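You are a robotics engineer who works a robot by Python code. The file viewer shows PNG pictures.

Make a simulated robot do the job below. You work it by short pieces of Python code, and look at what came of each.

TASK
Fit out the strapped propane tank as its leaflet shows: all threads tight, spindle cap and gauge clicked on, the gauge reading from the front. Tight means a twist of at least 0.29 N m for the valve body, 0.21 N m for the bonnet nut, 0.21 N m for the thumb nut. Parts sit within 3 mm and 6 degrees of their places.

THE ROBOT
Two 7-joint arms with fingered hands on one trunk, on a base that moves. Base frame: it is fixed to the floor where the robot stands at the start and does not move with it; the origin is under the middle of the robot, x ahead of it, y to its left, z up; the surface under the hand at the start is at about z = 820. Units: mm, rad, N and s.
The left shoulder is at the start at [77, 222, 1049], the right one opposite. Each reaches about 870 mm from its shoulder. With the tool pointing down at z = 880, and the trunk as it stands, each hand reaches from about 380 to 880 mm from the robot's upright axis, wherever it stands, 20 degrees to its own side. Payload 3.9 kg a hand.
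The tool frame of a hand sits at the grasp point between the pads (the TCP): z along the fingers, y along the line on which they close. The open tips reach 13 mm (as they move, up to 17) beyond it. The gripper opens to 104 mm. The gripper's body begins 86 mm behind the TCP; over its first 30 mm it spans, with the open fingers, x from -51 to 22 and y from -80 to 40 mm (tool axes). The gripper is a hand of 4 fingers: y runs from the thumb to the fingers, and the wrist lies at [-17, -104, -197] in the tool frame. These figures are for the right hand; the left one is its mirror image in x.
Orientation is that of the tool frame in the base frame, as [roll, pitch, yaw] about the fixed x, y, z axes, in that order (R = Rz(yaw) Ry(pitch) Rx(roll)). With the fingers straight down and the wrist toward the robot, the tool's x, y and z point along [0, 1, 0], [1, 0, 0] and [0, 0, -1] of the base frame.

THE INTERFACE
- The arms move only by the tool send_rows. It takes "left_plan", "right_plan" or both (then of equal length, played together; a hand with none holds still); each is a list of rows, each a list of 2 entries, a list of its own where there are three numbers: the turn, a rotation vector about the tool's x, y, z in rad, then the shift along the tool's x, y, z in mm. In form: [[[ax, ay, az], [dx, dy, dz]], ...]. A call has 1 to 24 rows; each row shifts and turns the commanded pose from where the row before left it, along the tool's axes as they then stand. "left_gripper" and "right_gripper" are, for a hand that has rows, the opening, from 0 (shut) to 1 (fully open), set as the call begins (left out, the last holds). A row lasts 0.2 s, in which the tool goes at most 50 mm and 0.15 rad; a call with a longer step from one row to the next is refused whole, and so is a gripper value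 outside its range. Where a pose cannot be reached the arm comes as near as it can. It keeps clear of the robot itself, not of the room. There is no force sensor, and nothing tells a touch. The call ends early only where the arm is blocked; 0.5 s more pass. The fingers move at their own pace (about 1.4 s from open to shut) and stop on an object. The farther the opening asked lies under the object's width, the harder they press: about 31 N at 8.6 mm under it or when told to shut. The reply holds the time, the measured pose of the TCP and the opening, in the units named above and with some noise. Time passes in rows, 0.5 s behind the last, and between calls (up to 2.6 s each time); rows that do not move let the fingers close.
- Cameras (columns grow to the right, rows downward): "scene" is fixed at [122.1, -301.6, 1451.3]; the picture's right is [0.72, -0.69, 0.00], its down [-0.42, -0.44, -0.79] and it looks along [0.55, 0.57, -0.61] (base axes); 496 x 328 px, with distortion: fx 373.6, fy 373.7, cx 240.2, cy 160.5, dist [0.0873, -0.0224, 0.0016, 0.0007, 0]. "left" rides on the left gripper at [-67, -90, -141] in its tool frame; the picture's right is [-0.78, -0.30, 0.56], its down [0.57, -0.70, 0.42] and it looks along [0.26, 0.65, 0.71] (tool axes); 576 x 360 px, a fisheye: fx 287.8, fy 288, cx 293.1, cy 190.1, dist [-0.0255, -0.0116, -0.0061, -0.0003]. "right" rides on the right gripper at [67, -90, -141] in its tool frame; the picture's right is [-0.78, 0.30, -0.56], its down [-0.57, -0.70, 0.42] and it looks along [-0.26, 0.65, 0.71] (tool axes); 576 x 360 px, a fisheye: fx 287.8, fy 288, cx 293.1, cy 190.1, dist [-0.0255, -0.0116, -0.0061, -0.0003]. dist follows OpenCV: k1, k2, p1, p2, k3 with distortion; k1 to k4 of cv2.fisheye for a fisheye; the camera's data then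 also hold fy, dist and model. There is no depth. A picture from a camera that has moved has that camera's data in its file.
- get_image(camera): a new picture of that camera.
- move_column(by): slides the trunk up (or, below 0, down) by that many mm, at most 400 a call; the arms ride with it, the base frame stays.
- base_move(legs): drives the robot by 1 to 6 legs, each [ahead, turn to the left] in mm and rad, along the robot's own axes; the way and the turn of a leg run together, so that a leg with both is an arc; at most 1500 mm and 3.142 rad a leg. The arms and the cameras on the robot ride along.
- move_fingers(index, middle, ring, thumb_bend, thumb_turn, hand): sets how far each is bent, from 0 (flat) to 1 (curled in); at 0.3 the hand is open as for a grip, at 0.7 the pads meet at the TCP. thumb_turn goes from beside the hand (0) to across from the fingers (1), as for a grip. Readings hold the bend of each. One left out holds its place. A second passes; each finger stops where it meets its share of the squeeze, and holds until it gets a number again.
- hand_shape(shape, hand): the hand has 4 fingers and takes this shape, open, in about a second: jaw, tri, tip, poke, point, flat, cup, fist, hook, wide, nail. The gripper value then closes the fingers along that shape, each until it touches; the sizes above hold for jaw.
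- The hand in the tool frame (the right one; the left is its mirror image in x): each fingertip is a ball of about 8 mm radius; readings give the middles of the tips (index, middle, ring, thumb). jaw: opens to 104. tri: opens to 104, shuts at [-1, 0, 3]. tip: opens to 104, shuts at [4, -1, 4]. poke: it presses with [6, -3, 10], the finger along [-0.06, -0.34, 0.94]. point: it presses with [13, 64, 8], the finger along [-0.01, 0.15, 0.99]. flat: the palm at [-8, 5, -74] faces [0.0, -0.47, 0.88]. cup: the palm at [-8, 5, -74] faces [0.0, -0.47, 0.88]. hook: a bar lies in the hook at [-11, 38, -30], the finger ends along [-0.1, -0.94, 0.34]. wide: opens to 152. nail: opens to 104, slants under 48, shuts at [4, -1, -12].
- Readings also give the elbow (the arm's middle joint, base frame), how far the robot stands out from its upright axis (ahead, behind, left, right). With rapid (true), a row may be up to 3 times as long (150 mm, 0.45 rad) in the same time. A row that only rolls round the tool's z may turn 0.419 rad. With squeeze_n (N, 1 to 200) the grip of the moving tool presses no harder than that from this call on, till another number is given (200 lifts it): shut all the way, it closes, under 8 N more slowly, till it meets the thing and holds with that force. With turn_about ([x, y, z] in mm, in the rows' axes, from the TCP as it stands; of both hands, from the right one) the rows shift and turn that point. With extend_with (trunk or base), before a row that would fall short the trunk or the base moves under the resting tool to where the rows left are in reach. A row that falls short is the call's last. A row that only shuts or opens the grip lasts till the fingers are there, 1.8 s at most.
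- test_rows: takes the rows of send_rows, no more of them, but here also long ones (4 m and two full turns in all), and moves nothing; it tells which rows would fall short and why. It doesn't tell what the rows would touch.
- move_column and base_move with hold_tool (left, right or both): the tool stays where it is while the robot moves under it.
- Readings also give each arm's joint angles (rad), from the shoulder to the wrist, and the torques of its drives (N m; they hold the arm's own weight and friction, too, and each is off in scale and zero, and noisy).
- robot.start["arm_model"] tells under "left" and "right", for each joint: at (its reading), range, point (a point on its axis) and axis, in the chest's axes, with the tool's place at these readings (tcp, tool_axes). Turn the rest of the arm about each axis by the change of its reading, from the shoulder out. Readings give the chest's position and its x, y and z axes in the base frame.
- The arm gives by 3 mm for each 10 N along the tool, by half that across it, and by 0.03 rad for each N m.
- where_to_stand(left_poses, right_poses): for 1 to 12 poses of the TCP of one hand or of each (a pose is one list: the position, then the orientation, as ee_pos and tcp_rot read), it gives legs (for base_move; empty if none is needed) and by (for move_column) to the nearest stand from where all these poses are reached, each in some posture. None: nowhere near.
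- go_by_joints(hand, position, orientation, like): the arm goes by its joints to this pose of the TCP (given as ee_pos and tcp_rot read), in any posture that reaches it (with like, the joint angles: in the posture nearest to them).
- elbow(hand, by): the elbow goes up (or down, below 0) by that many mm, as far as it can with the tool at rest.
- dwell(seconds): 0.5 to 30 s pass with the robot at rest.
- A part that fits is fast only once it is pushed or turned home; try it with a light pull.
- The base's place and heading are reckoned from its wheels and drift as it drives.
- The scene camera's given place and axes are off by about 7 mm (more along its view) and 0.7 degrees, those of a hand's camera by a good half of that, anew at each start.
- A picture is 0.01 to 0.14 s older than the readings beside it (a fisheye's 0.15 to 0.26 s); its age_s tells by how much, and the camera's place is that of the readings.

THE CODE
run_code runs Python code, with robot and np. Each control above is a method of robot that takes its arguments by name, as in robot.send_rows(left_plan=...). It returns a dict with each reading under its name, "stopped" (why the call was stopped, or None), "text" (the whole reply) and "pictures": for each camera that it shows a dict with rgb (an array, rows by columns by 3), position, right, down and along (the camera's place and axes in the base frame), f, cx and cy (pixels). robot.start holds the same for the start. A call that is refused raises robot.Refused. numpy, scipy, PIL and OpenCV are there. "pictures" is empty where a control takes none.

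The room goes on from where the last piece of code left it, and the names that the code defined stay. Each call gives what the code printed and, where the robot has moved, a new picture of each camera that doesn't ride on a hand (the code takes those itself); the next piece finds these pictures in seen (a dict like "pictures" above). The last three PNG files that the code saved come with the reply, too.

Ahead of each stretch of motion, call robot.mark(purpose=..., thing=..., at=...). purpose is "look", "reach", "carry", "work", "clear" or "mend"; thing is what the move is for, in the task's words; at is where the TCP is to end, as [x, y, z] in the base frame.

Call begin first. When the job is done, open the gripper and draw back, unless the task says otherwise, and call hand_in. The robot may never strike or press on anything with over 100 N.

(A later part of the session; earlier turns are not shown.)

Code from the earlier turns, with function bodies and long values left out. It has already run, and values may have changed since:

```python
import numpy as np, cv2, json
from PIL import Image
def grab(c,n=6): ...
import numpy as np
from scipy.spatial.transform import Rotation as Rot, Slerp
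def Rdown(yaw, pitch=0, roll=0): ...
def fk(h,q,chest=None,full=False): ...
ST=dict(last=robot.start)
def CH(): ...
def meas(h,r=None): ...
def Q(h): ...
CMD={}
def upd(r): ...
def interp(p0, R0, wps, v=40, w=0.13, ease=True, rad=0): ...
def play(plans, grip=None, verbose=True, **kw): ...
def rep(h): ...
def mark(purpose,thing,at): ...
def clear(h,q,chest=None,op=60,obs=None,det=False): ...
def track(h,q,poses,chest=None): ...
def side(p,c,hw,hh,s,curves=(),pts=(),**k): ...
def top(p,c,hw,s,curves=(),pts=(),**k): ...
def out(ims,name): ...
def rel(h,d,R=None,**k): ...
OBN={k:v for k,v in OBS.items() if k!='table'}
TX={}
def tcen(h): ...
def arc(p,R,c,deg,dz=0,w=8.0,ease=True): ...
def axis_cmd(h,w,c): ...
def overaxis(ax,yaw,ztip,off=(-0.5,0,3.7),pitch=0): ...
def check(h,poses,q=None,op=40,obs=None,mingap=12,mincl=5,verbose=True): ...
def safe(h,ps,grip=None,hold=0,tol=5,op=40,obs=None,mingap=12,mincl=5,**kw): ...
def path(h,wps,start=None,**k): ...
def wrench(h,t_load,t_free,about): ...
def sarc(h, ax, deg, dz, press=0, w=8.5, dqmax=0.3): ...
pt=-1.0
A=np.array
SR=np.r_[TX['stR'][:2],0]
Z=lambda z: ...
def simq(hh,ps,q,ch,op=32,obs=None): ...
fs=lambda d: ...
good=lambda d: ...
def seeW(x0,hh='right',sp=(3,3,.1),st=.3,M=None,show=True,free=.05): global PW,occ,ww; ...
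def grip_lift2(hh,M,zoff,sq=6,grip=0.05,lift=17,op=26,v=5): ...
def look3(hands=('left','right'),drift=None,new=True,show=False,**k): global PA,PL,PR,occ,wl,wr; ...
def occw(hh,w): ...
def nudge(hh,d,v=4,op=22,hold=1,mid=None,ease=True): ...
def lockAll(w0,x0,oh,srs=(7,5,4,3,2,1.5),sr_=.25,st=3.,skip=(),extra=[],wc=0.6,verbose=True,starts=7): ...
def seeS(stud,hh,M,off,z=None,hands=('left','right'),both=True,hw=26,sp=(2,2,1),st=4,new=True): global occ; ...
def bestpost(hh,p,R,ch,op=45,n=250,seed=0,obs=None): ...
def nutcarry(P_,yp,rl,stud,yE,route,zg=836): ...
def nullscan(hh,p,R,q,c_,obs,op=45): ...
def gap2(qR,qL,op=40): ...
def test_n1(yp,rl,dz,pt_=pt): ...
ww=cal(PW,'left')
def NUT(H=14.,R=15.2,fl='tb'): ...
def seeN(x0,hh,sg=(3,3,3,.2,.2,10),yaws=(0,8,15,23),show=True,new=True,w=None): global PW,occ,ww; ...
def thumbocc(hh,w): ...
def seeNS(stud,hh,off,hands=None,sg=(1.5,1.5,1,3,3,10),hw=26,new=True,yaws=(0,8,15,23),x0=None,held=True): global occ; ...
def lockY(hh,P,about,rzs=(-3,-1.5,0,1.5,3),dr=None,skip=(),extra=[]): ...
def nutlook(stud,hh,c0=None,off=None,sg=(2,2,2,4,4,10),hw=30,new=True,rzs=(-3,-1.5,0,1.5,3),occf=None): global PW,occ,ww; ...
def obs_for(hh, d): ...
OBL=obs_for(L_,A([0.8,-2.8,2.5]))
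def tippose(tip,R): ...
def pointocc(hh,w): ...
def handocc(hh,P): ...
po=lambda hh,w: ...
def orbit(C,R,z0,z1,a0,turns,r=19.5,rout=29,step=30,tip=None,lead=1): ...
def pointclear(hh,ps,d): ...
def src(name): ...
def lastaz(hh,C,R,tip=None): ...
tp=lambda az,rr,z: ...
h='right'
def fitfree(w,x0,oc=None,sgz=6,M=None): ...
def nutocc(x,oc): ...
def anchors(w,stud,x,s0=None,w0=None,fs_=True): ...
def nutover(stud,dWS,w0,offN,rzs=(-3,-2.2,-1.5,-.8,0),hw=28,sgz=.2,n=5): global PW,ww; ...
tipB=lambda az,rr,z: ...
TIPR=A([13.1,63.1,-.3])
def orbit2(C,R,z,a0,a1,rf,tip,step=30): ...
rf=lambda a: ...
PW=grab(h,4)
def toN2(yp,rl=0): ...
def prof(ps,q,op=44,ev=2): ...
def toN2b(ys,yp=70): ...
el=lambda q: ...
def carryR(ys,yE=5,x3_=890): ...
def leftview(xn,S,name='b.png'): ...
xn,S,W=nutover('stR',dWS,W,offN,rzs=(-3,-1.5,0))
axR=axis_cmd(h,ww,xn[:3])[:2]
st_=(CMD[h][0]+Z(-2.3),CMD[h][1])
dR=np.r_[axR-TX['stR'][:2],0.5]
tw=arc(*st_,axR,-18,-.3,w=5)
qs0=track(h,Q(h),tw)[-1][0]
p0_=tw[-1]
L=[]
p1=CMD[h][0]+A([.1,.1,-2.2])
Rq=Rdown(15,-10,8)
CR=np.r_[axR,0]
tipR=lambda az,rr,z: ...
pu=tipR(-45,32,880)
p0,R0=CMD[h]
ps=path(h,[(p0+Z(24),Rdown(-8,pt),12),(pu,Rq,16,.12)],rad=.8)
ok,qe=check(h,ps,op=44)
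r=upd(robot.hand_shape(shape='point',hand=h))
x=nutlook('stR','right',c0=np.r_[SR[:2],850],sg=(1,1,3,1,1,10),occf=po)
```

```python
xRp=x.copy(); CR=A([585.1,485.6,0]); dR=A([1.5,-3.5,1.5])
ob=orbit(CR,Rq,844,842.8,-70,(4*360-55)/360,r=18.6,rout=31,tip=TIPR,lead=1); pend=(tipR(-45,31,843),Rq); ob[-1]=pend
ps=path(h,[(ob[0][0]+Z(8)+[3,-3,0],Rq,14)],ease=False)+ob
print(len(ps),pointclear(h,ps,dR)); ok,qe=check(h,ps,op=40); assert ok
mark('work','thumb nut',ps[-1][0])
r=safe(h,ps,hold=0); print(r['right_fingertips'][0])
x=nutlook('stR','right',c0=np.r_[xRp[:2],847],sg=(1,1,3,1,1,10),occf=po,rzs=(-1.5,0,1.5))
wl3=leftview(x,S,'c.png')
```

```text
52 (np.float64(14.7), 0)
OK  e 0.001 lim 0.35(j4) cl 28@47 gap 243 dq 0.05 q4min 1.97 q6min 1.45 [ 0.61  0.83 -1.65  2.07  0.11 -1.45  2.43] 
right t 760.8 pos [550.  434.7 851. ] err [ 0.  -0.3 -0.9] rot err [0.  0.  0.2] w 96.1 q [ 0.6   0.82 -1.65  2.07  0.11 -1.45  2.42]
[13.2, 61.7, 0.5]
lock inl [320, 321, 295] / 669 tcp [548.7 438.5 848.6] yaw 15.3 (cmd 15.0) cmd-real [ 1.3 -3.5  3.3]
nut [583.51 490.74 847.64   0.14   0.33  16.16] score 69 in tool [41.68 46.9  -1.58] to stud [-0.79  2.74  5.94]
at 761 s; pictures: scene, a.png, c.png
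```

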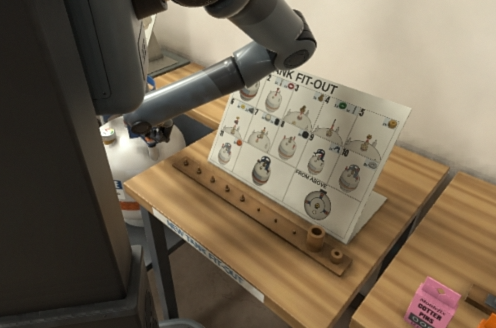

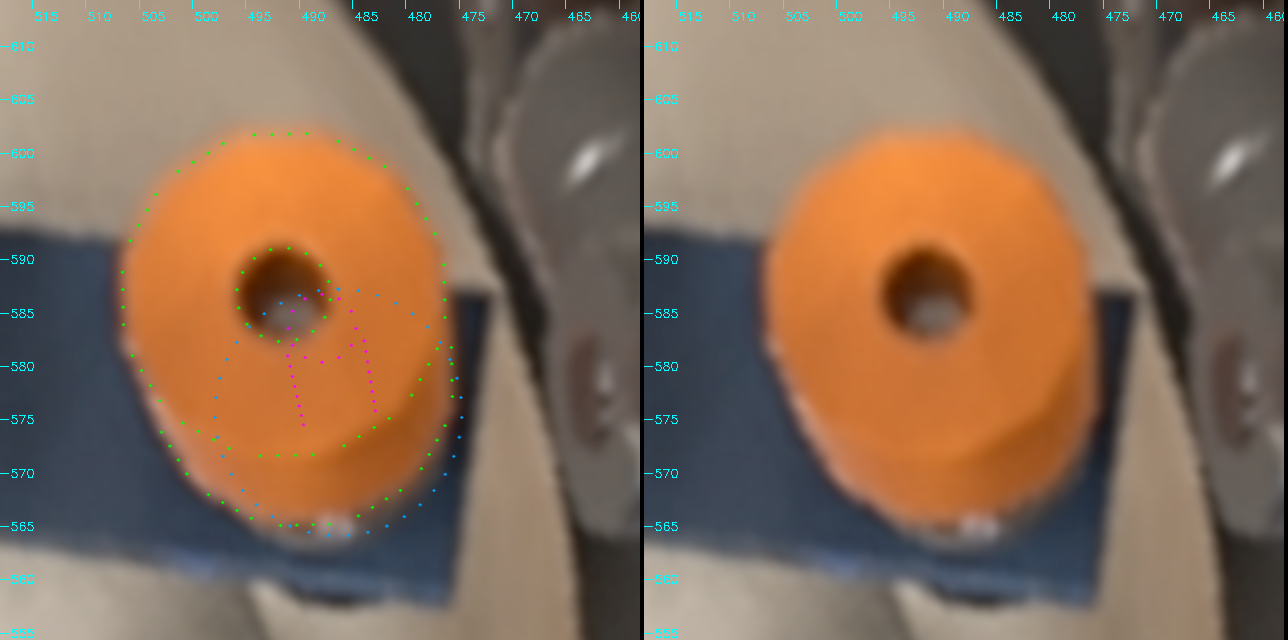

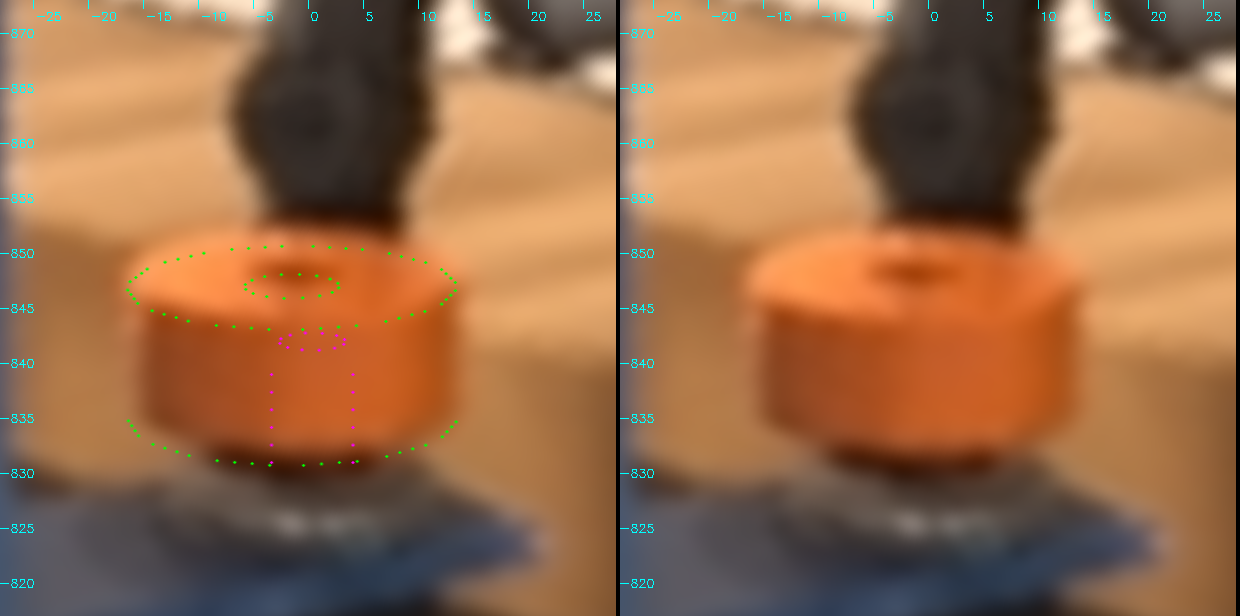

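```python
xRp=x.copy(); wprev=dict(ww); CR=A([584.9,486.8,0]); a0=lastaz(h,CR,Rq,TIPR)
ob=orbit(CR,Rq,843.3,842.3,a0-25,(4*360-55)/360,r=18.3,rout=31,tip=TIPR,lead=0); ob[-1]=pend
print(len(ob),pointclear(h,ob,dR)); ok,qe=check(h,ob,op=40); assert ok
r=play({h:ob}); print(r['right_fingertips'][0])
x=nutlook('stR','right',c0=np.r_[xRp[:2],845],sg=(.5,.5,3,1,1,10),occf=po,rzs=(-1.5,0,1.5))
wl4=leftview(x,S,'c.png')
```

```text
48 (np.float64(13.9), 0)
OK  e 0.001 lim 0.44(j4) cl 27@43 gap 242 dq 0.06 q4min 1.97 q6min 1.46 [ 0.58  0.82 -1.63  2.07  0.1  -1.46  2.41] 
right t 771.4 pos [549.9 434.3 851.9] err [-0.1 -0.7  0. ] rot err [0.  0.  0.2] w 96.1 q [ 0.59  0.82 -1.64  2.07  0.1  -1.45  2.42]
[12.9, 62.0, -0.1]
lock inl [319, 328, 307] / 668 tcp [549.3 438.5 849.1] yaw 15.3 (cmd 15.0) cmd-real [ 0.7 -3.5  2.8]
nut [583.34 490.77 845.35   0.18   0.37   7.57] score 66 in tool [41.62 46.58  1.27] to stud [-0.96  2.77  3.65]
at 771 s; pictures: scene, a.png, c.png
```

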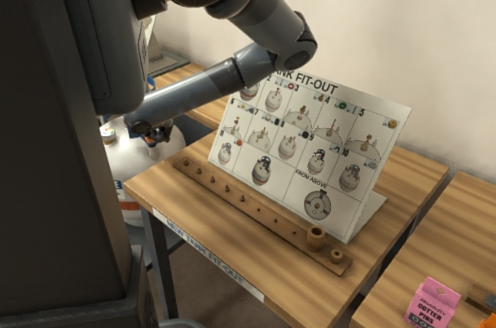

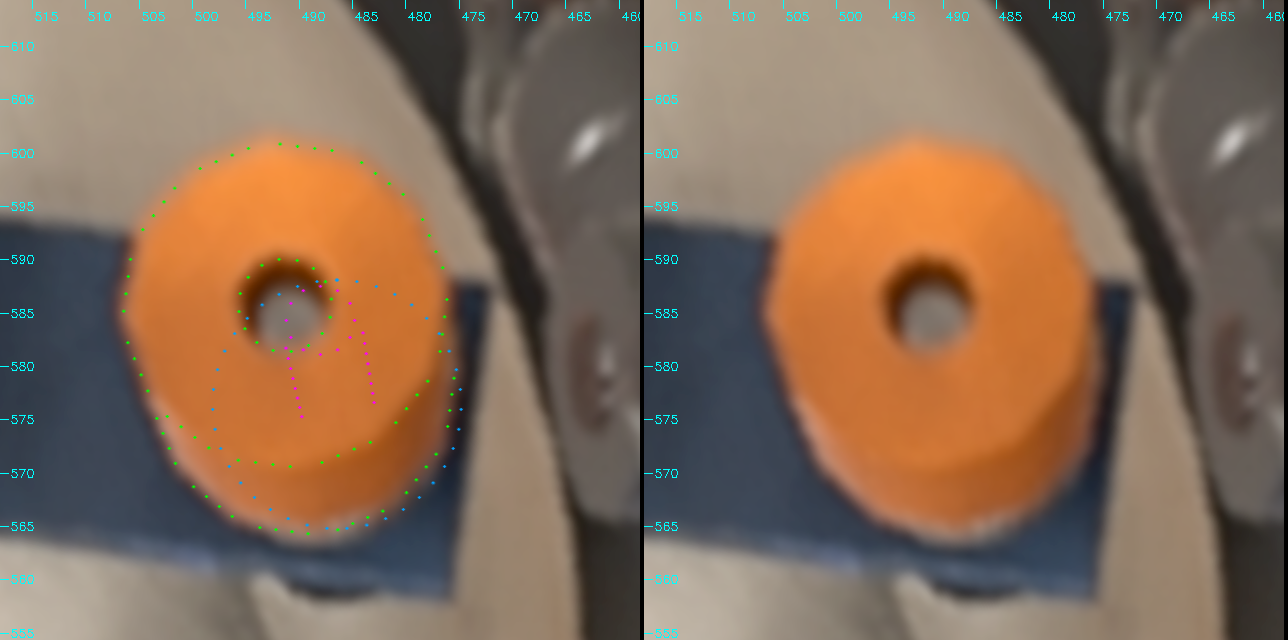

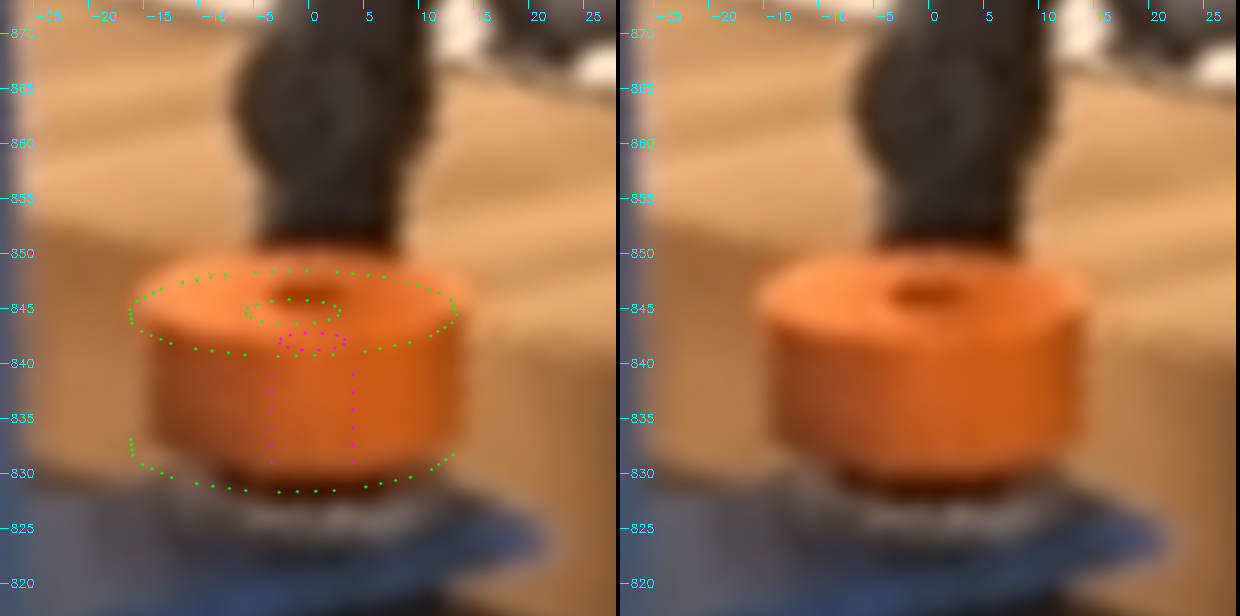

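```python
xRp=x.copy(); a0=lastaz(h,CR,Rq,TIPR)
rf=lambda a:18.4+(2.6*max(0,np.cos(np.radians(a+160)))**.7 if a<a0-330 else 0)+(.5 if a<a0-330 else 0)
ob=orbit2(CR,Rq,842.2,a0-28,a0-688,rf,TIPR)+[pend]
print(len(ob),pointclear(h,ob,dR)); ok,qe=check(h,ob,op=40); assert ok
r=play({h:ob}); print(r['right_fingertips'][0])
x=nutlook('stR','right',c0=np.r_[xRp[:2],844.5],sg=(.5,.5,3,1,1,10),occf=po,rzs=(-1.5,0,1.5))
wl5=leftview(x,S,'c.png')
```

```text
24 (np.float64(13.3), 0)
OK  e 0.001 lim 0.45(j4) cl 26@19 gap 240 dq 0.06 q4min 1.96 q6min 1.46 [ 0.58  0.82 -1.63  2.07  0.1  -1.46  2.41] 
right t 776.6 pos [550.7 433.1 851.4] err [ 0.7 -1.9 -0.5] rot err [0.1 0.1 0.1] w 0.1 q [ 0.58  0.82 -1.63  2.07  0.09 -1.45  2.4 ]
[13.4, 65.0, -1.0]
lock inl [288, 284, 292] / 659 tcp [553.  434.3 850. ] yaw 15.9 (cmd 15.0) cmd-real [-3.   0.8  1.9]
nut [583.59 490.36 846.31   0.17   0.45  31.37] score 68 in tool [45.67 44.78  2.36] to stud [-0.71  2.36  4.61]
at 777 s; pictures: scene, a.png, c.png
```

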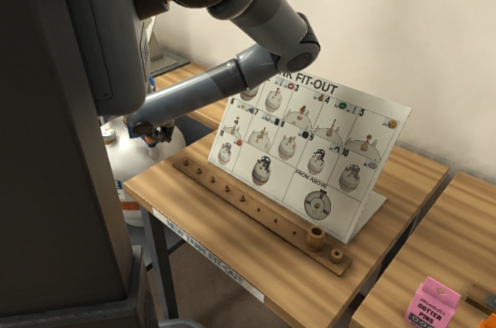

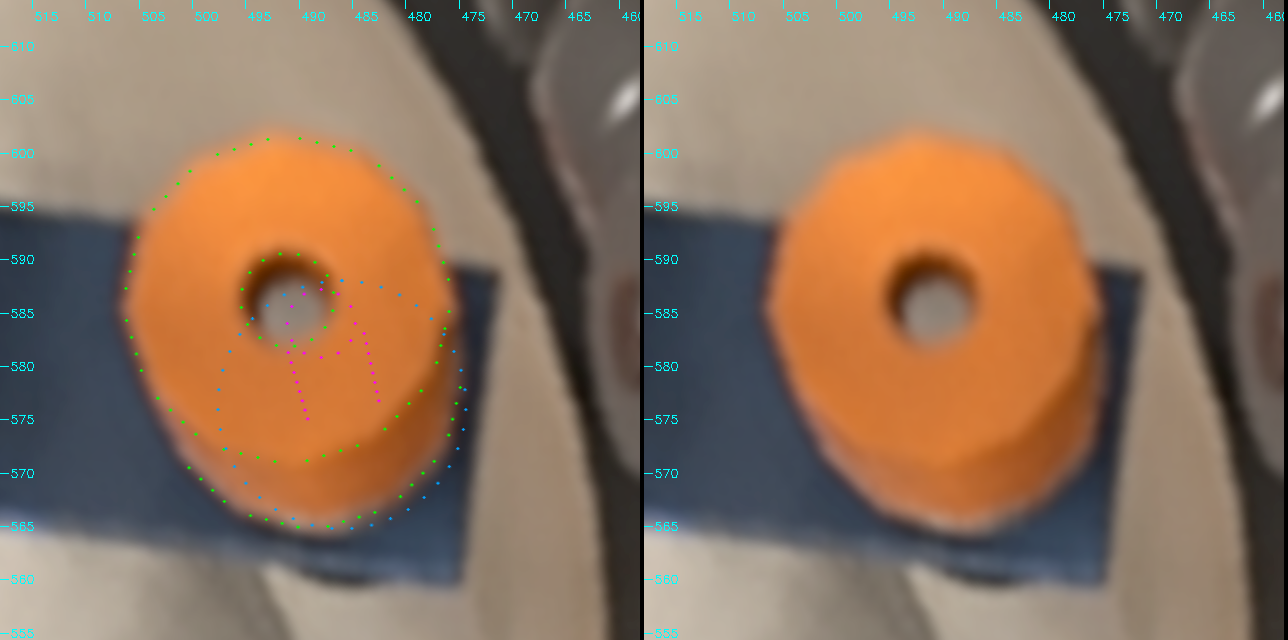

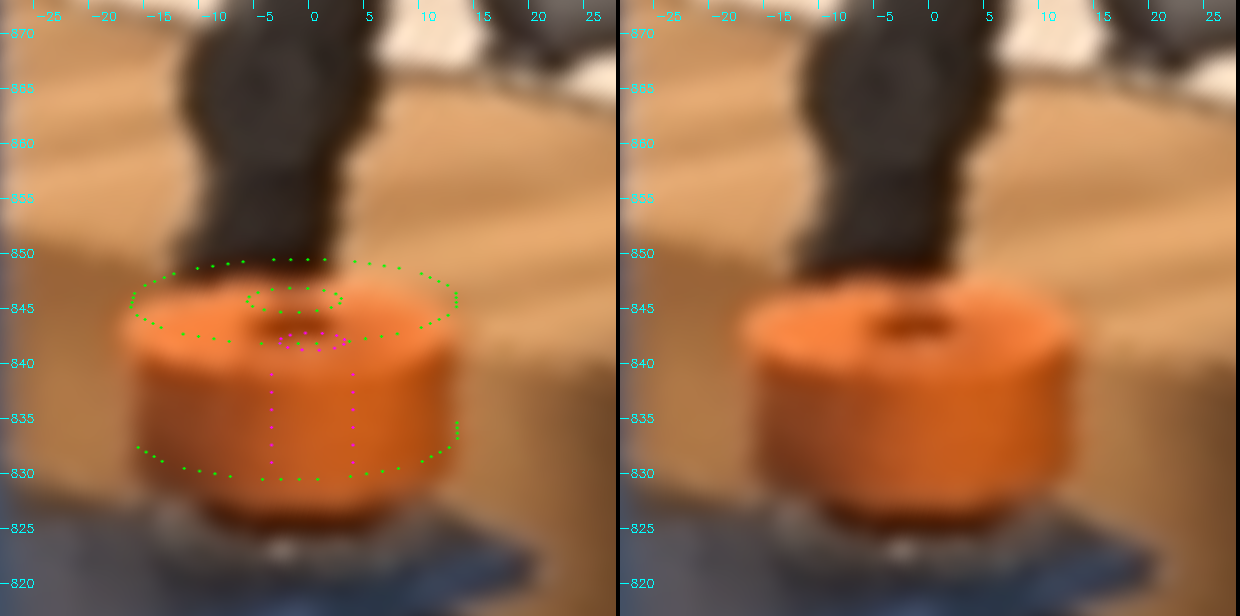

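```python
p0=CMD[h][0]; axR=A([584.0,487.0]); Y1=20
pS,RS=overaxis(axR,Y1,841.0,off=(-1.0,0,3.7))
pu=pS+A([-14,-24,44]); Ru=Rdown(18,-5,4)
ps=path(h,[(p0+A([3,-4,8]),Rq,9),(p0+A([10,6,30]),Rq,14),(pu,Ru,16,.12)],rad=.7); print(len(ps),pu,pointclear(h,ps,dR))
ok,qe=check(h,ps,op=40); print(clear(h,qe,None,104,OBN,True))
ps2=path(h,[(pS+Z(26)+[0,-2,0],RS,14),(pS+Z(13),RS,8)],start=ps[-1],rad=.7); ok2,q2=check(h,ps2,q=qe,op=48)
ps3=path(h,[(pS,RS,6)],start=ps2[-1]); ok3,q3=check(h,ps3,q=q2,op=48); check(h,arc(pS,RS,axR,-42,0,w=5),q=q3,op=30)
```

```text
6 [569.65797986 463.93969262 888.7       ] (np.float64(21.2), 4)
OK  e 0.001 lim 0.38(j4) cl 32@5 gap 260 dq 0.05 q4min 2.08 q6min 1.46 [ 0.69  0.79 -1.6   2.08  0.18 -1.58  2.29] 
{'leaf': (64, 5), 'collar': (27, 21)}
OK  e 0.001 lim 0.41(j6) cl 5@4 gap 227 dq 0.06 q4min 1.88 q6min 1.57 [ 0.73  0.67 -1.65  1.88  0.16 -1.57  2.25] {'leaf': (65, 5), 'collar': (6, 22), 'tank': (57, 32), 'vbody': (67, 22), 'wheel': (62, 22)}
OK  e 0.000 lim 0.44(j6) cl 5@2 gap 225 dq 0.01 q4min 1.84 q6min 1.55 [ 0.72  0.65 -1.66  1.84  0.15 -1.55  2.26] {'leaf': (65, 5), 'collar': (6, 22), 'tank': (44, 32), 'vbody': (67, 22), 'wheel': (63, 23)}
OK  e 0.001 lim 0.09(j6) cl 7@0 gap 168 dq 0.05 q4min 1.62 q6min 1.57 [ 0.6   0.4  -1.39  1.62  0.37 -1.91  2.65] {'leaf': (66, 5), 'collar': (7, 22), 'tank': (44, 20), 'vbody': (69, 22), 'wheel': (64, 23)}
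at 777 s; pictures: none, as the robot has not moved
```

```python
Y1=17; pS,RS=overaxis(axR,Y1,841.0,off=(0.5,0,3.7))
mark('reach','thumb nut',pS)
r=safe(h,ps,hold=0,tol=6); print(r['right_fingertips'][0],r['robot x, y, heading'])
upd(robot.hand_shape(shape='tri',hand=h))
ps2=path(h,[(pS+Z(26)+[0,-3,0],RS,13),(pS+Z(14),RS,7)],rad=.7)
r=safe(h,ps2,grip=0.44,hold=2,op=46); print(tcen(h))
x=nutlook('stR','right',c0=np.r_[xRp[:2]+[0,-1.5],844.5],sg=(1.5,1.5,1,1,1,10),rzs=(-3,-1.5,0,1.5))
Image.fromarray(cv2.resize(PW['rgb'],None,fx=2,fy=2,interpolation=cv2.INTER_CUBIC)).save('c.png')
```

```text
right t 778.3 pos [570.5 462.9 888.7] err [ 0.8 -1.   0. ] rot err [-0.1 -0.1  0.1] w 0.1 q [ 0.68  0.8  -1.6   2.09  0.18 -1.58  2.29]
[13.3, 62.0, -0.5] [256.9, 196.9, 0.907]
right t 781.4 pos [582.7 485.9 858.6] err [-1.4 -0.6 -0.1] rot err [0.2 0.1 0.1] w 45.8 q [ 0.72  0.66 -1.64  1.89  0.18 -1.61  2.29]
(array([-0.7,  0.1]), 32.0, array([3.8, 3.8, 3.1]))
lock inl [276, 367, 363, 350] / 806 tcp [581.9 488.2 857.5] yaw 17.1 (cmd 17.0) cmd-real [ 2.3 -1.6  1.2]
nut [583.74 487.47 845.15  -0.21   0.17   2.94] score 51 in tool [-1.14  1.66 12.34] to stud [-0.56 -0.53  3.45]
at 781 s; pictures: scene, a.png, c.png
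```

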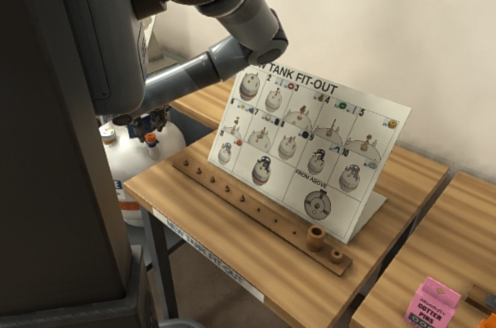

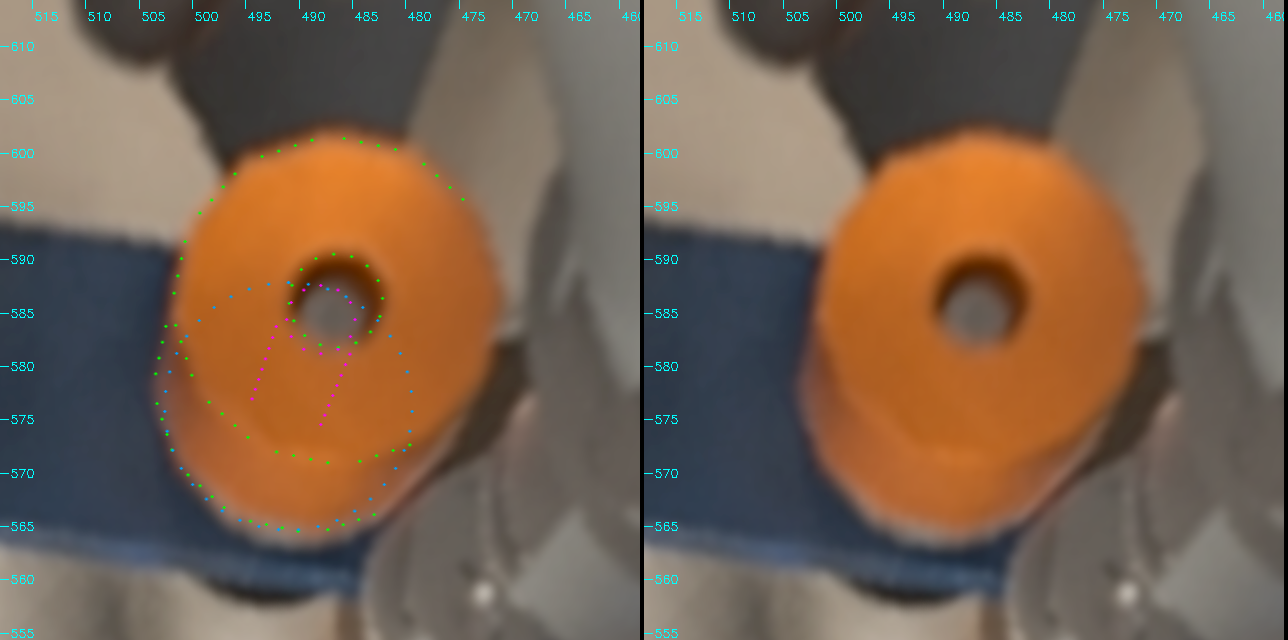

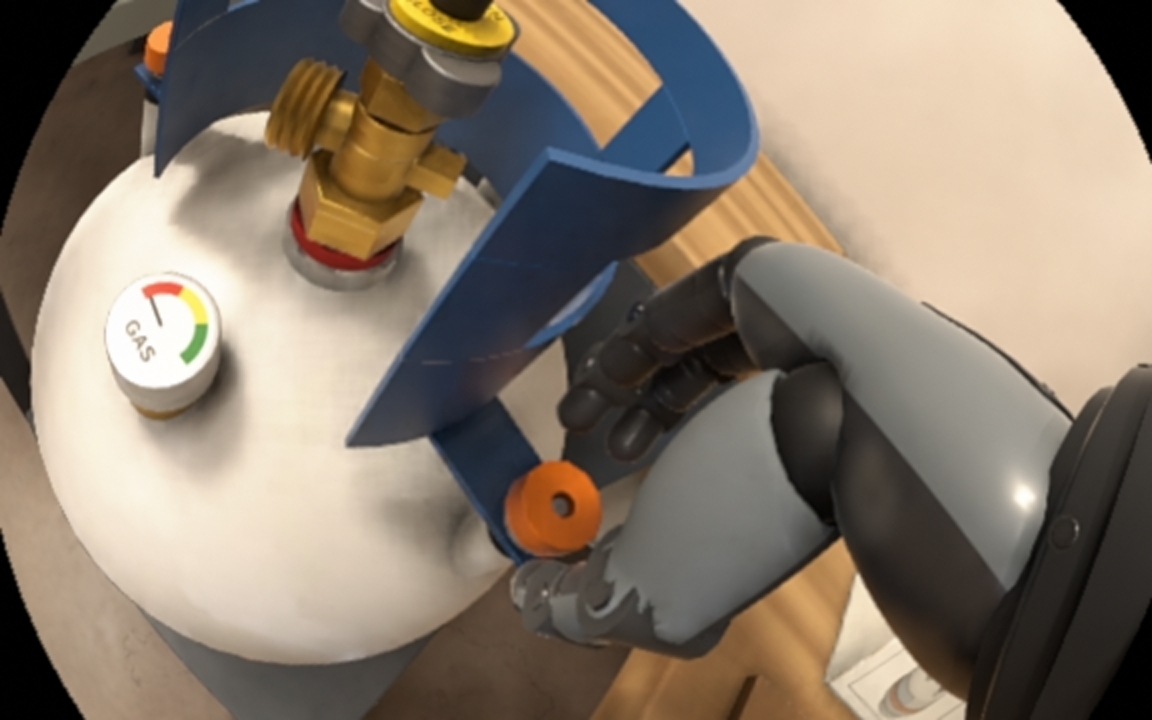

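```python
xR1=x.copy(); wR1=dict(ww)
pg=CMD[h][0]+CMD[h][1]@A([-1.5,0,13.3]); r=safe(h,path(h,[(pg,None,6)]),op=46); t0=A(r['right_joint torques'])
mark('work','thumb nut',pg)
rel(h,[0,0,0],grip=0.05,squeeze_n=35,verbose=False); print('grip',tcen(h),ST['last']['right_fingertips']); rep(h); t1=A(ST['last']['right_joint torques'])
axR=CMD[h][0][:2].copy()
ps=sarc(h,axR,-40,0,0,w=7); n=len(ps); ps=[(p_+A([0.6,2.0,0])*(i+1)/n,R_) for i,(p_,R_) in enumerate(ps)]
ok,_=check(h,ps,op=30); assert ok
r=play({h:ps}); t2=A(r['right_joint torques']); print(r['right_fingertips']); mp=meas(h)
print(t0,t1,t2,sep='\n')
x=nutlook('stR','right',c0=np.r_[xR1[:2],844.5],sg=(1.5,1.5,1,1,1,10),rzs=(-1.5,0,1.5,3))
```

```text
right t 782.4 pos [584.  486.1 844.1] err [-0.6  1.  -1.3] rot err [0.2 0.1 0.2] w 45.6 q [ 0.71  0.65 -1.65  1.85  0.17 -1.58  2.29]
grip (array([-0.4,  0.7]), 19.1, array([4. , 3.1, 2.3])) [[7.6, 18.1, 4.0], [-11.4, 16.4, 3.1], [-30.2, -7.1, -59.1], [-3.2, -18.2, 2.3]]
right t 783.7 pos [583.3 484.9 844.5] err [-1.3 -0.2 -0.9] rot err [0.2 0.2 0.1] w 18.8 q [ 0.7   0.65 -1.65  1.85  0.16 -1.58  2.29]
OK  e 0.000 lim 0.08(j6) cl 12@0 gap 168 dq 0.06 q4min 1.62 q6min 1.63 [ 0.6   0.4  -1.38  1.62  0.38 -1.92  2.67] {'leaf': (65, 5), 'collar': (12, 23), 'tank': (44, 20), 'vbody': (74, 23), 'wheel': (69, 23)}
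right t 785.5 pos [587.2 488.8 845.3] err [ 2.   1.7 -0.1] rot err [ 0.2 -0.1  0.8] w 16.7 q [ 0.6   0.41 -1.39  1.63  0.37 -1.91  2.66]
[[7.8, 15.1, 2.1], [-11.0, 17.8, 4.3], [-30.4, -4.5, -63.2], [-5.1, -18.8, 2.4]]
[ 8.31  1.29  6.13  4.13 -1.5  -0.47  0.12]
[ 9.59  3.3   6.89  3.82 -1.75 -1.26  0.12]
[ 7.6   0.17  5.81  4.4  -0.95 -1.97  0.33]
lock inl [187, 264, 263, 222] / 629 tcp [585.8 491.5 844. ] yaw -19.7 (cmd -23.0) cmd-real [-0.6 -4.4  1.4]
nut [585.75 486.8  845.25  -0.13   0.17  12.28] score 15 in tool [-4.48  1.51 -1.14] to stud [ 1.45 -1.2   3.55]
at 785 s; pictures: scene, a.png
```

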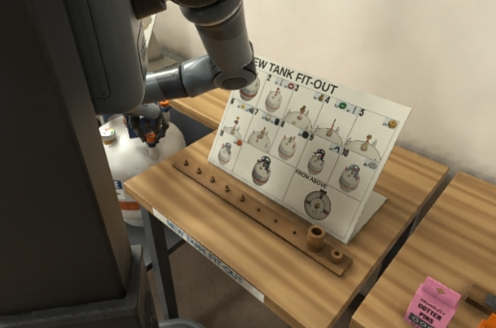

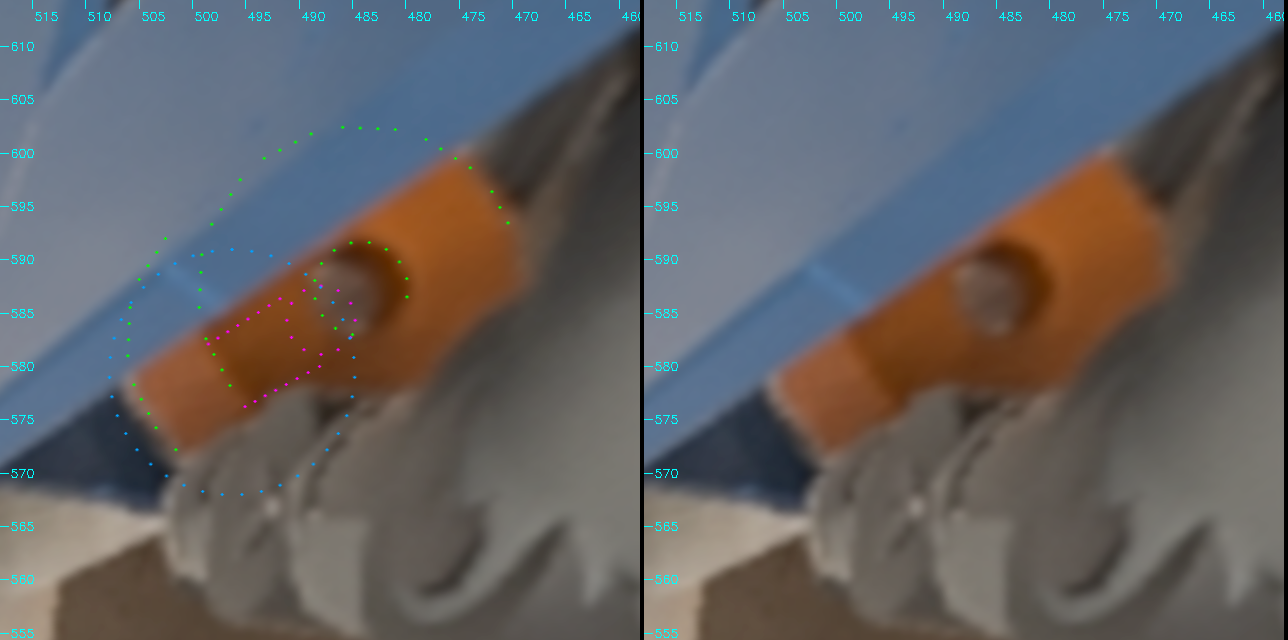

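```python
rel(h,[0,0,0],grip=0.44,verbose=False); rep(h); t4=A(ST['last']['right_joint torques']); print(t2,t4,wrench(h,t2,t4,np.r_[axR,840]),sep='\n')
m2=meas(h); print('spring back',(m2[0]-mp[0]).round(1),np.degrees(Rot.from_matrix(m2[1]@mp[1].T).as_rotvec()).round(2))
p,R,P_,A_=fk(h,Q(h),None,True); print(np.c_[np.cross(A_,(np.r_[axR,840]-P_)/1000),A_].round(3))
```

```text
right t 786.9 pos [585.4 486.  846.2] err [ 0.2 -1.1  0.8] rot err [ 0.1 -0.1  0.3] w 45.3 q [ 0.6   0.41 -1.39  1.63  0.38 -1.92  2.67]
[ 7.6   0.17  5.81  4.4  -0.95 -1.97  0.33]
[ 8.91 -0.88  5.62  4.66 -1.31 -0.67  0.07]
(array([ 0.13, -4.72,  3.84, -0.04, -0.01, -0.48]), array([1.1 , 1.77, 1.29, 0.36, 0.31, 0.19]))
spring back [-1.8 -2.8  0.9] [-0.05  0.02 -0.52]
[[ 0.203  0.429  0.343  0.751 -0.591  0.295]
 [ 0.578 -0.25  -0.06  -0.381 -0.753 -0.537]
 [ 0.157  0.238  0.2    0.617  0.225 -0.754]
 [-0.342  0.108  0.173  0.501  0.626  0.598]
 [-0.131 -0.151 -0.115 -0.642  0.732 -0.229]
 [-0.13   0.164 -0.087  0.678  0.681  0.275]
 [ 0.026  0.03   0.009  0.555 -0.23  -0.799]]
at 787 s; pictures: scene
```

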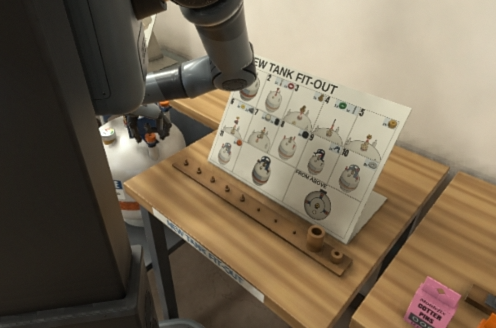

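```python
p0,R0=CMD[h]
ps=path(h,[(p0+A([-1,-2,26]),Rdown(-14,0),12),(A([560,452,905.]),Rdown(5,-10,4),22)],rad=.8)
ps2=path(h,[(A([520,415,945.]),Rdown(22,-16,8),25)],start=ps[-1])
ok,qe=check(h,ps,op=46); ok2,q2=check(h,ps2,q=qe,op=104); print(clear(h,q2,None,104,OBN,True),clear('left',Q('left'),None,104,OBL,True))
assert ok and ok2
mark('clear','thumb nut',ps2[-1][0])
r=safe(h,ps,op=46)
x=nutlook('stR','right',c0=np.r_[xR1[:2],844.5],sg=(1.5,1.5,2,1,1,10),rzs=(-1.5,0,1.5))
pl=path('left',[(CMD['left'][0]+A([-20,6,15]),None,9)])
ok3,_=check('left',pl,op=104,obs=OBL); assert ok3
r=play({h:ps2+[ps2[-1]]*3,'left':pl},{h:1.0,'left':1.0})
PR=grab(h,6); PL=grab('left',6)
Image.fromarray(cv2.resize(PR['rgb'],None,fx=2,fy=2,interpolation=cv2.INTER_CUBIC)).save('b.png')
Image.fromarray(cv2.resize(PL['rgb'],None,fx=2,fy=2,interpolation=cv2.INTER_CUBIC)).save('c.png')
```

```text
OK  e 0.000 lim 0.07(j6) cl 21@0 gap 172 dq 0.11 q4min 1.66 q6min 1.72 [ 0.59  0.76 -1.45  2.15  0.28 -1.72  2.4 ] {'collar': (21, 37), 'tank': (49, 32), 'wheel': (64, 41), 'cap': (67, 41)}
OK  e 0.000 lim 0.10(j4) cl 54@0 gap 272 dq 0.09 q4min 2.19 q6min 1.57 [ 0.57  0.96 -1.5   2.42  0.24 -1.57  2.24] 
{'leaf': (69, 5), 'collar': (70, 21)} {'ltable': (54, 32), 'dispenser': (32, 28)}
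right t 788.9 pos [559.9 451.  905.6] err [-0.1 -1.   0.6] rot err [-0.  -0.1  0.4] w 45.5 q [ 0.59  0.77 -1.46  2.14  0.28 -1.71  2.4 ]
lock inl [344, 341, 355] / 859 tcp [560.9 453.  904.6] yaw 6.5 (cmd 5.0) cmd-real [-0.9 -1.   0.4]
nut [584.92 488.24 845.98  -0.03   0.03  22.89] score 75 in tool [28.25 37.77 55.08] to stud [0.62 0.24 4.28]
OK  e 0.001 lim 0.46(j5) cl 33@0 gap 260 dq 0.02 q4min 1.08 q6min 0.95 [ 0.33  0.74 -0.39  1.14  2.41 -0.95 -1.72] 
right t 790.7 pos [521.5 414.3 945.7] err [ 1.5 -0.7  0.7] rot err [0.  0.  0.3] w 96.9 q [ 0.58  0.96 -1.5   2.42  0.24 -1.56  2.24]
left t 790.7 pos [455.7 794.3 920.3] err [-0.9  0.5  0.5] rot err [ 0.2 -0.1  0.2] w 96.9 q [ 0.33  0.74 -0.38  1.14  2.4  -0.95 -1.72]
at 800 s; pictures: scene, a.png, b.png, c.png
```

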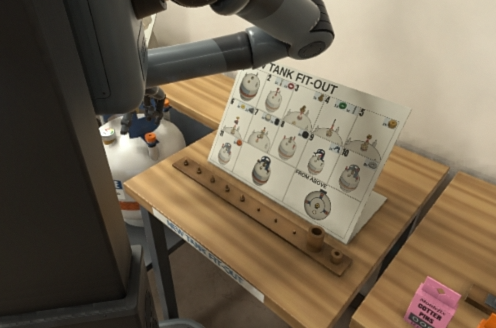

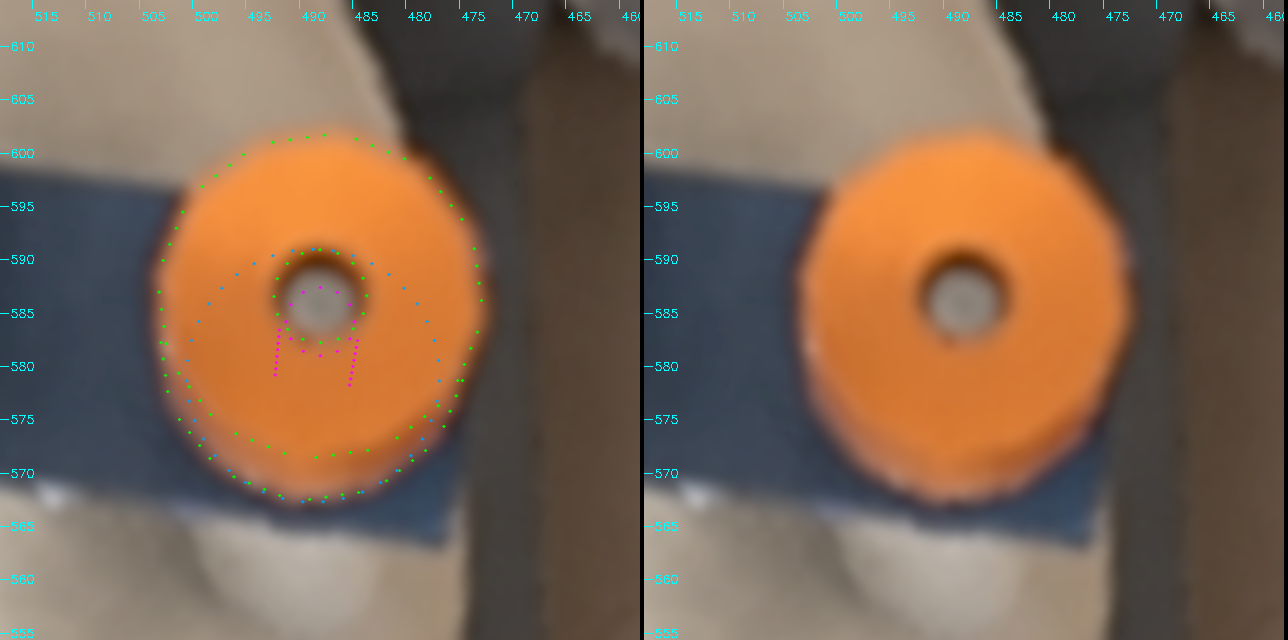

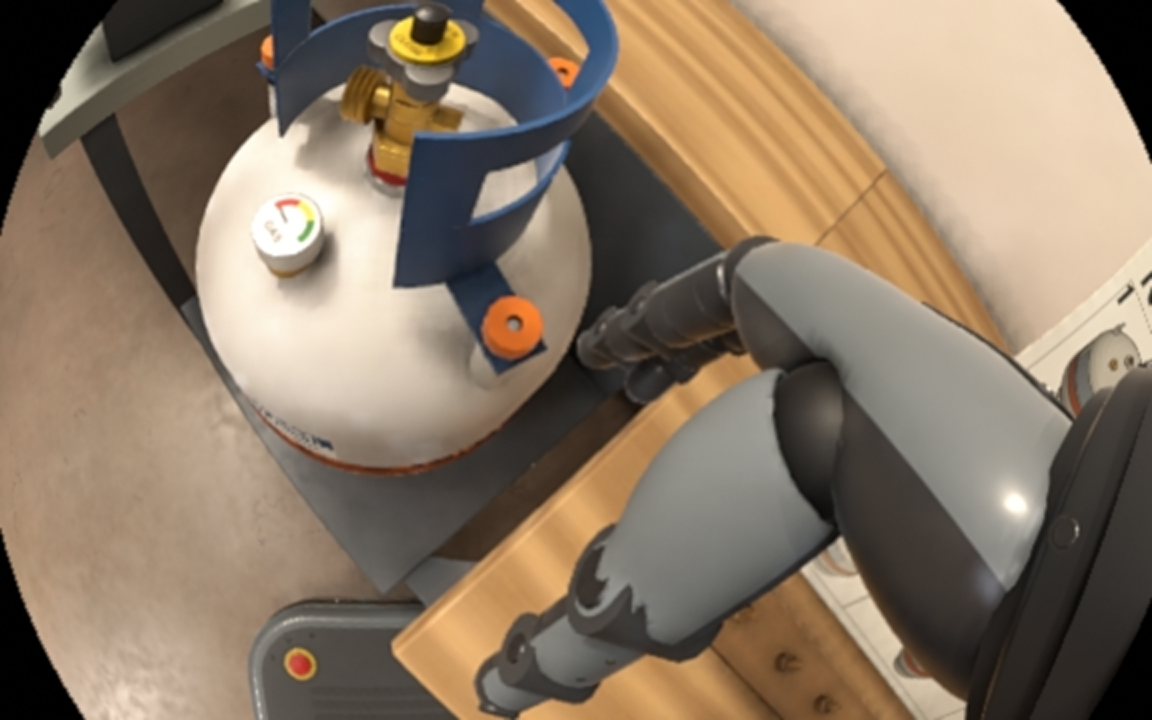

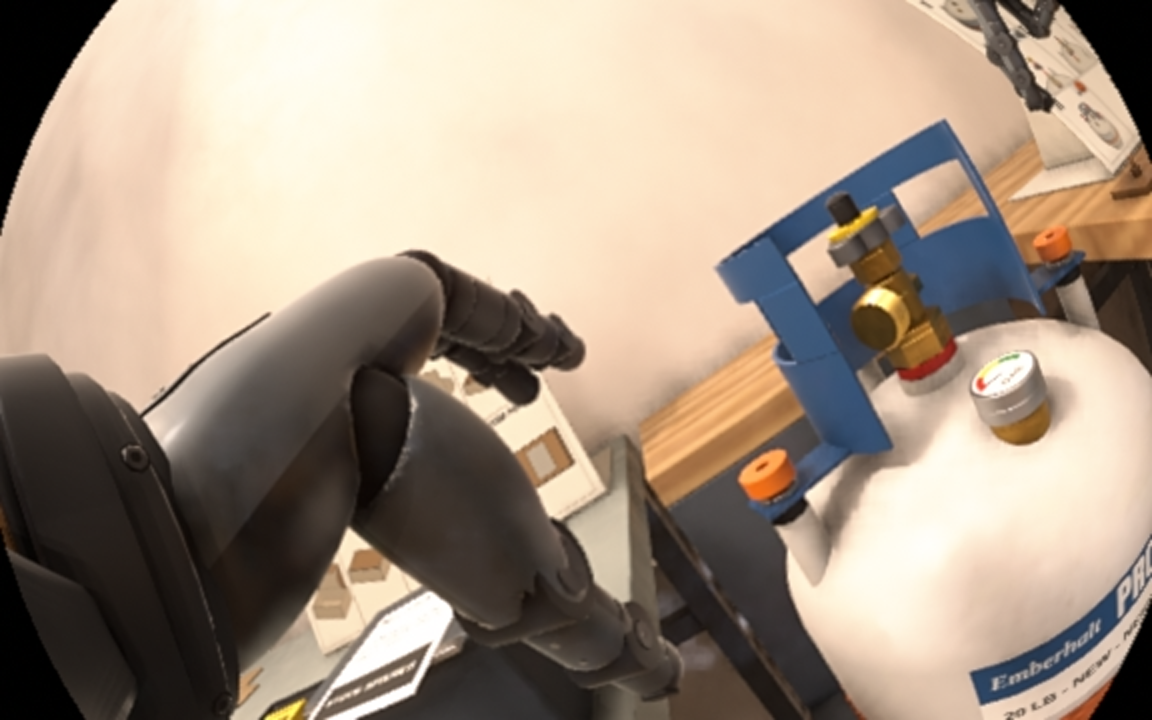

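```python
PL=grab('left',12); wl,Pa=lockY('left',PL,TX['stL'],rzs=(-1.5,0,1.5),dr=-A([2.5,-3.5,2.6]))
ims=[]
for st in ('stL','stR'):
    xs=fitfree(wl,np.r_[TX[st][:2],844.5],None,sgz=3)[0]; print(st,xs.round(1))
    ims.append(side(wl,np.r_[TX[st][:2],830],26,26,9,[],tick=5))
ims.append(side(wl,np.r_[602.8,614.8,895],45,70,4,[],tick=10))
out(ims,'a.png')
PS=grab('scene',6); s0=robot.start['pictures']['scene']['rgb']
out([cv2.resize(a,None,fx=1.5,fy=1.5,interpolation=cv2.INTER_CUBIC) for a in (s0,PS['rgb'])],'b.png')
PR=grab(h,10); wr,Pa=lockY(h,PR,TX['stR'],rzs=(-1.5,0,1.5))
out([top(wr,np.r_[520.45,612.35,838],34,8,[],tick=10),top(wr,np.r_[TX['stR'][:2],844],34,8,[],tick=10)],'c.png')
print(ST['last']['left_gripper_width'],ST['last']['right_gripper_width'])
```

```text
lock inl [803, 797, 801] / 1232 tcp [452.7 797.7 916.7] yaw -3.3 (cmd -3.9) cmd-real [ 3.9 -3.9  3.2]
stL [574.3 741.8 845.1  -0.   -0.    0. ]
stR [585.5 486.7 845.5  -0.    0.   15.2]
lock inl [424, 412, 398] / 875 tcp [517.2 420.6 944.7] yaw 21.5 (cmd 22.0) cmd-real [ 2.8 -5.6  0.3]
96.9 96.9
at 823 s; pictures: a.png, b.png, c.png
```

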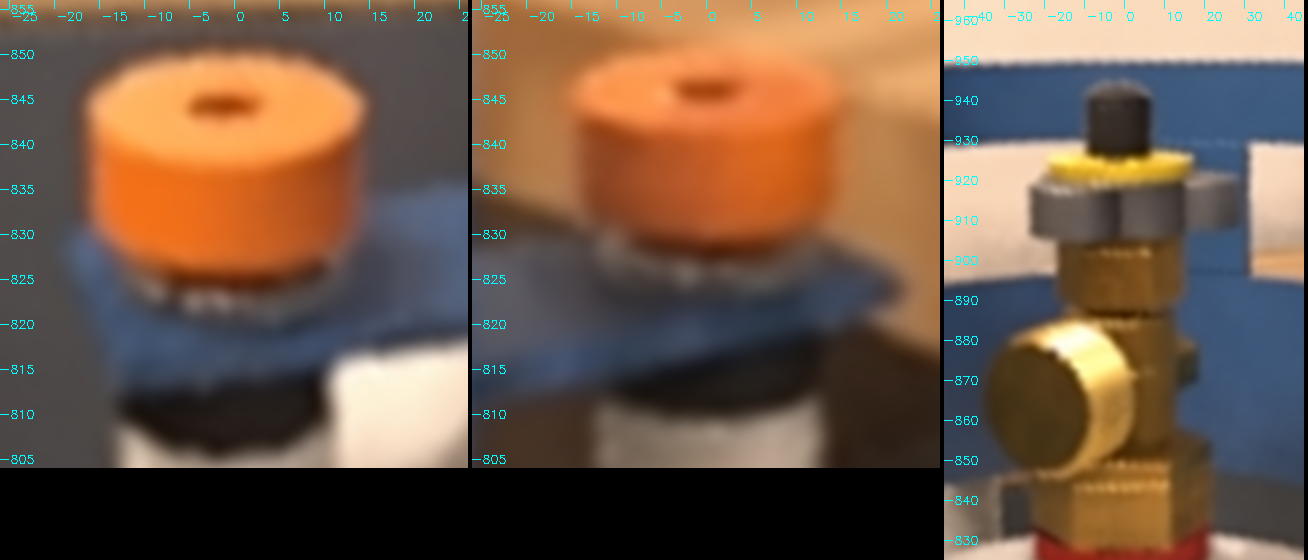

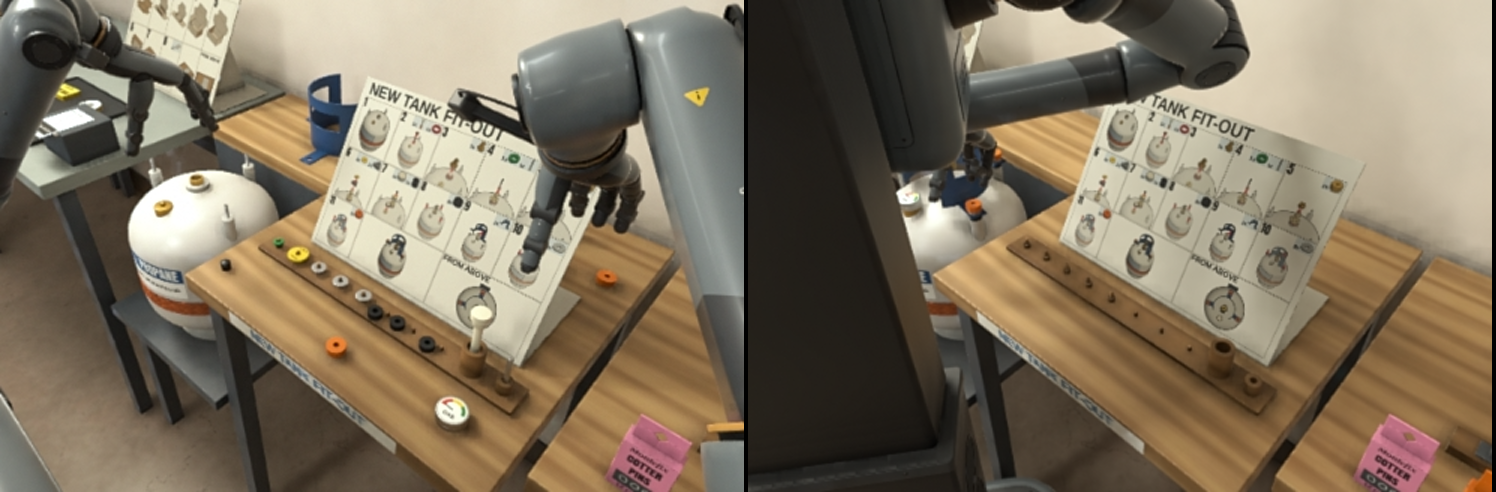

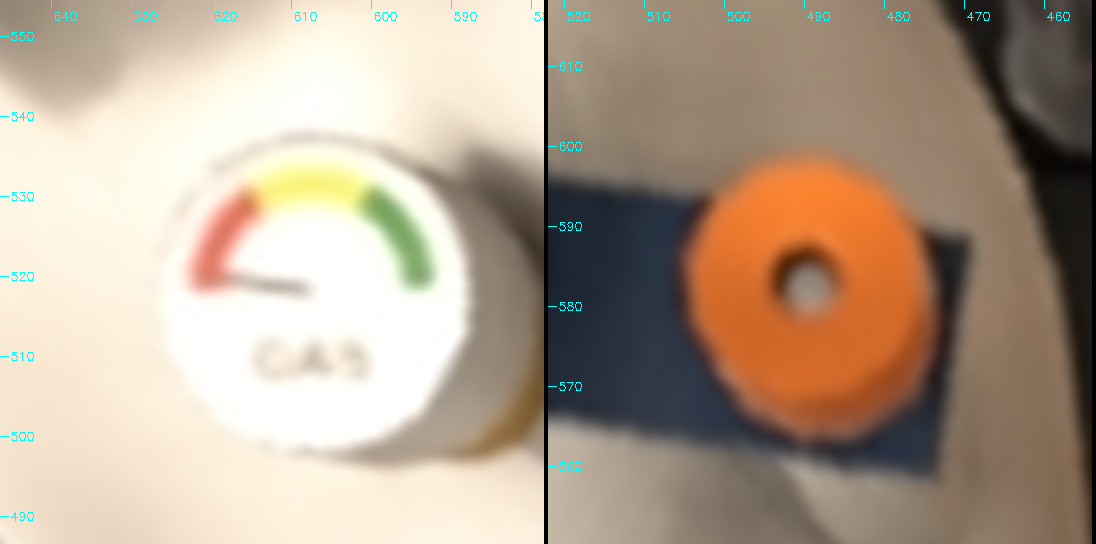

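Request:
hand_in()

```text
Handed in.
```

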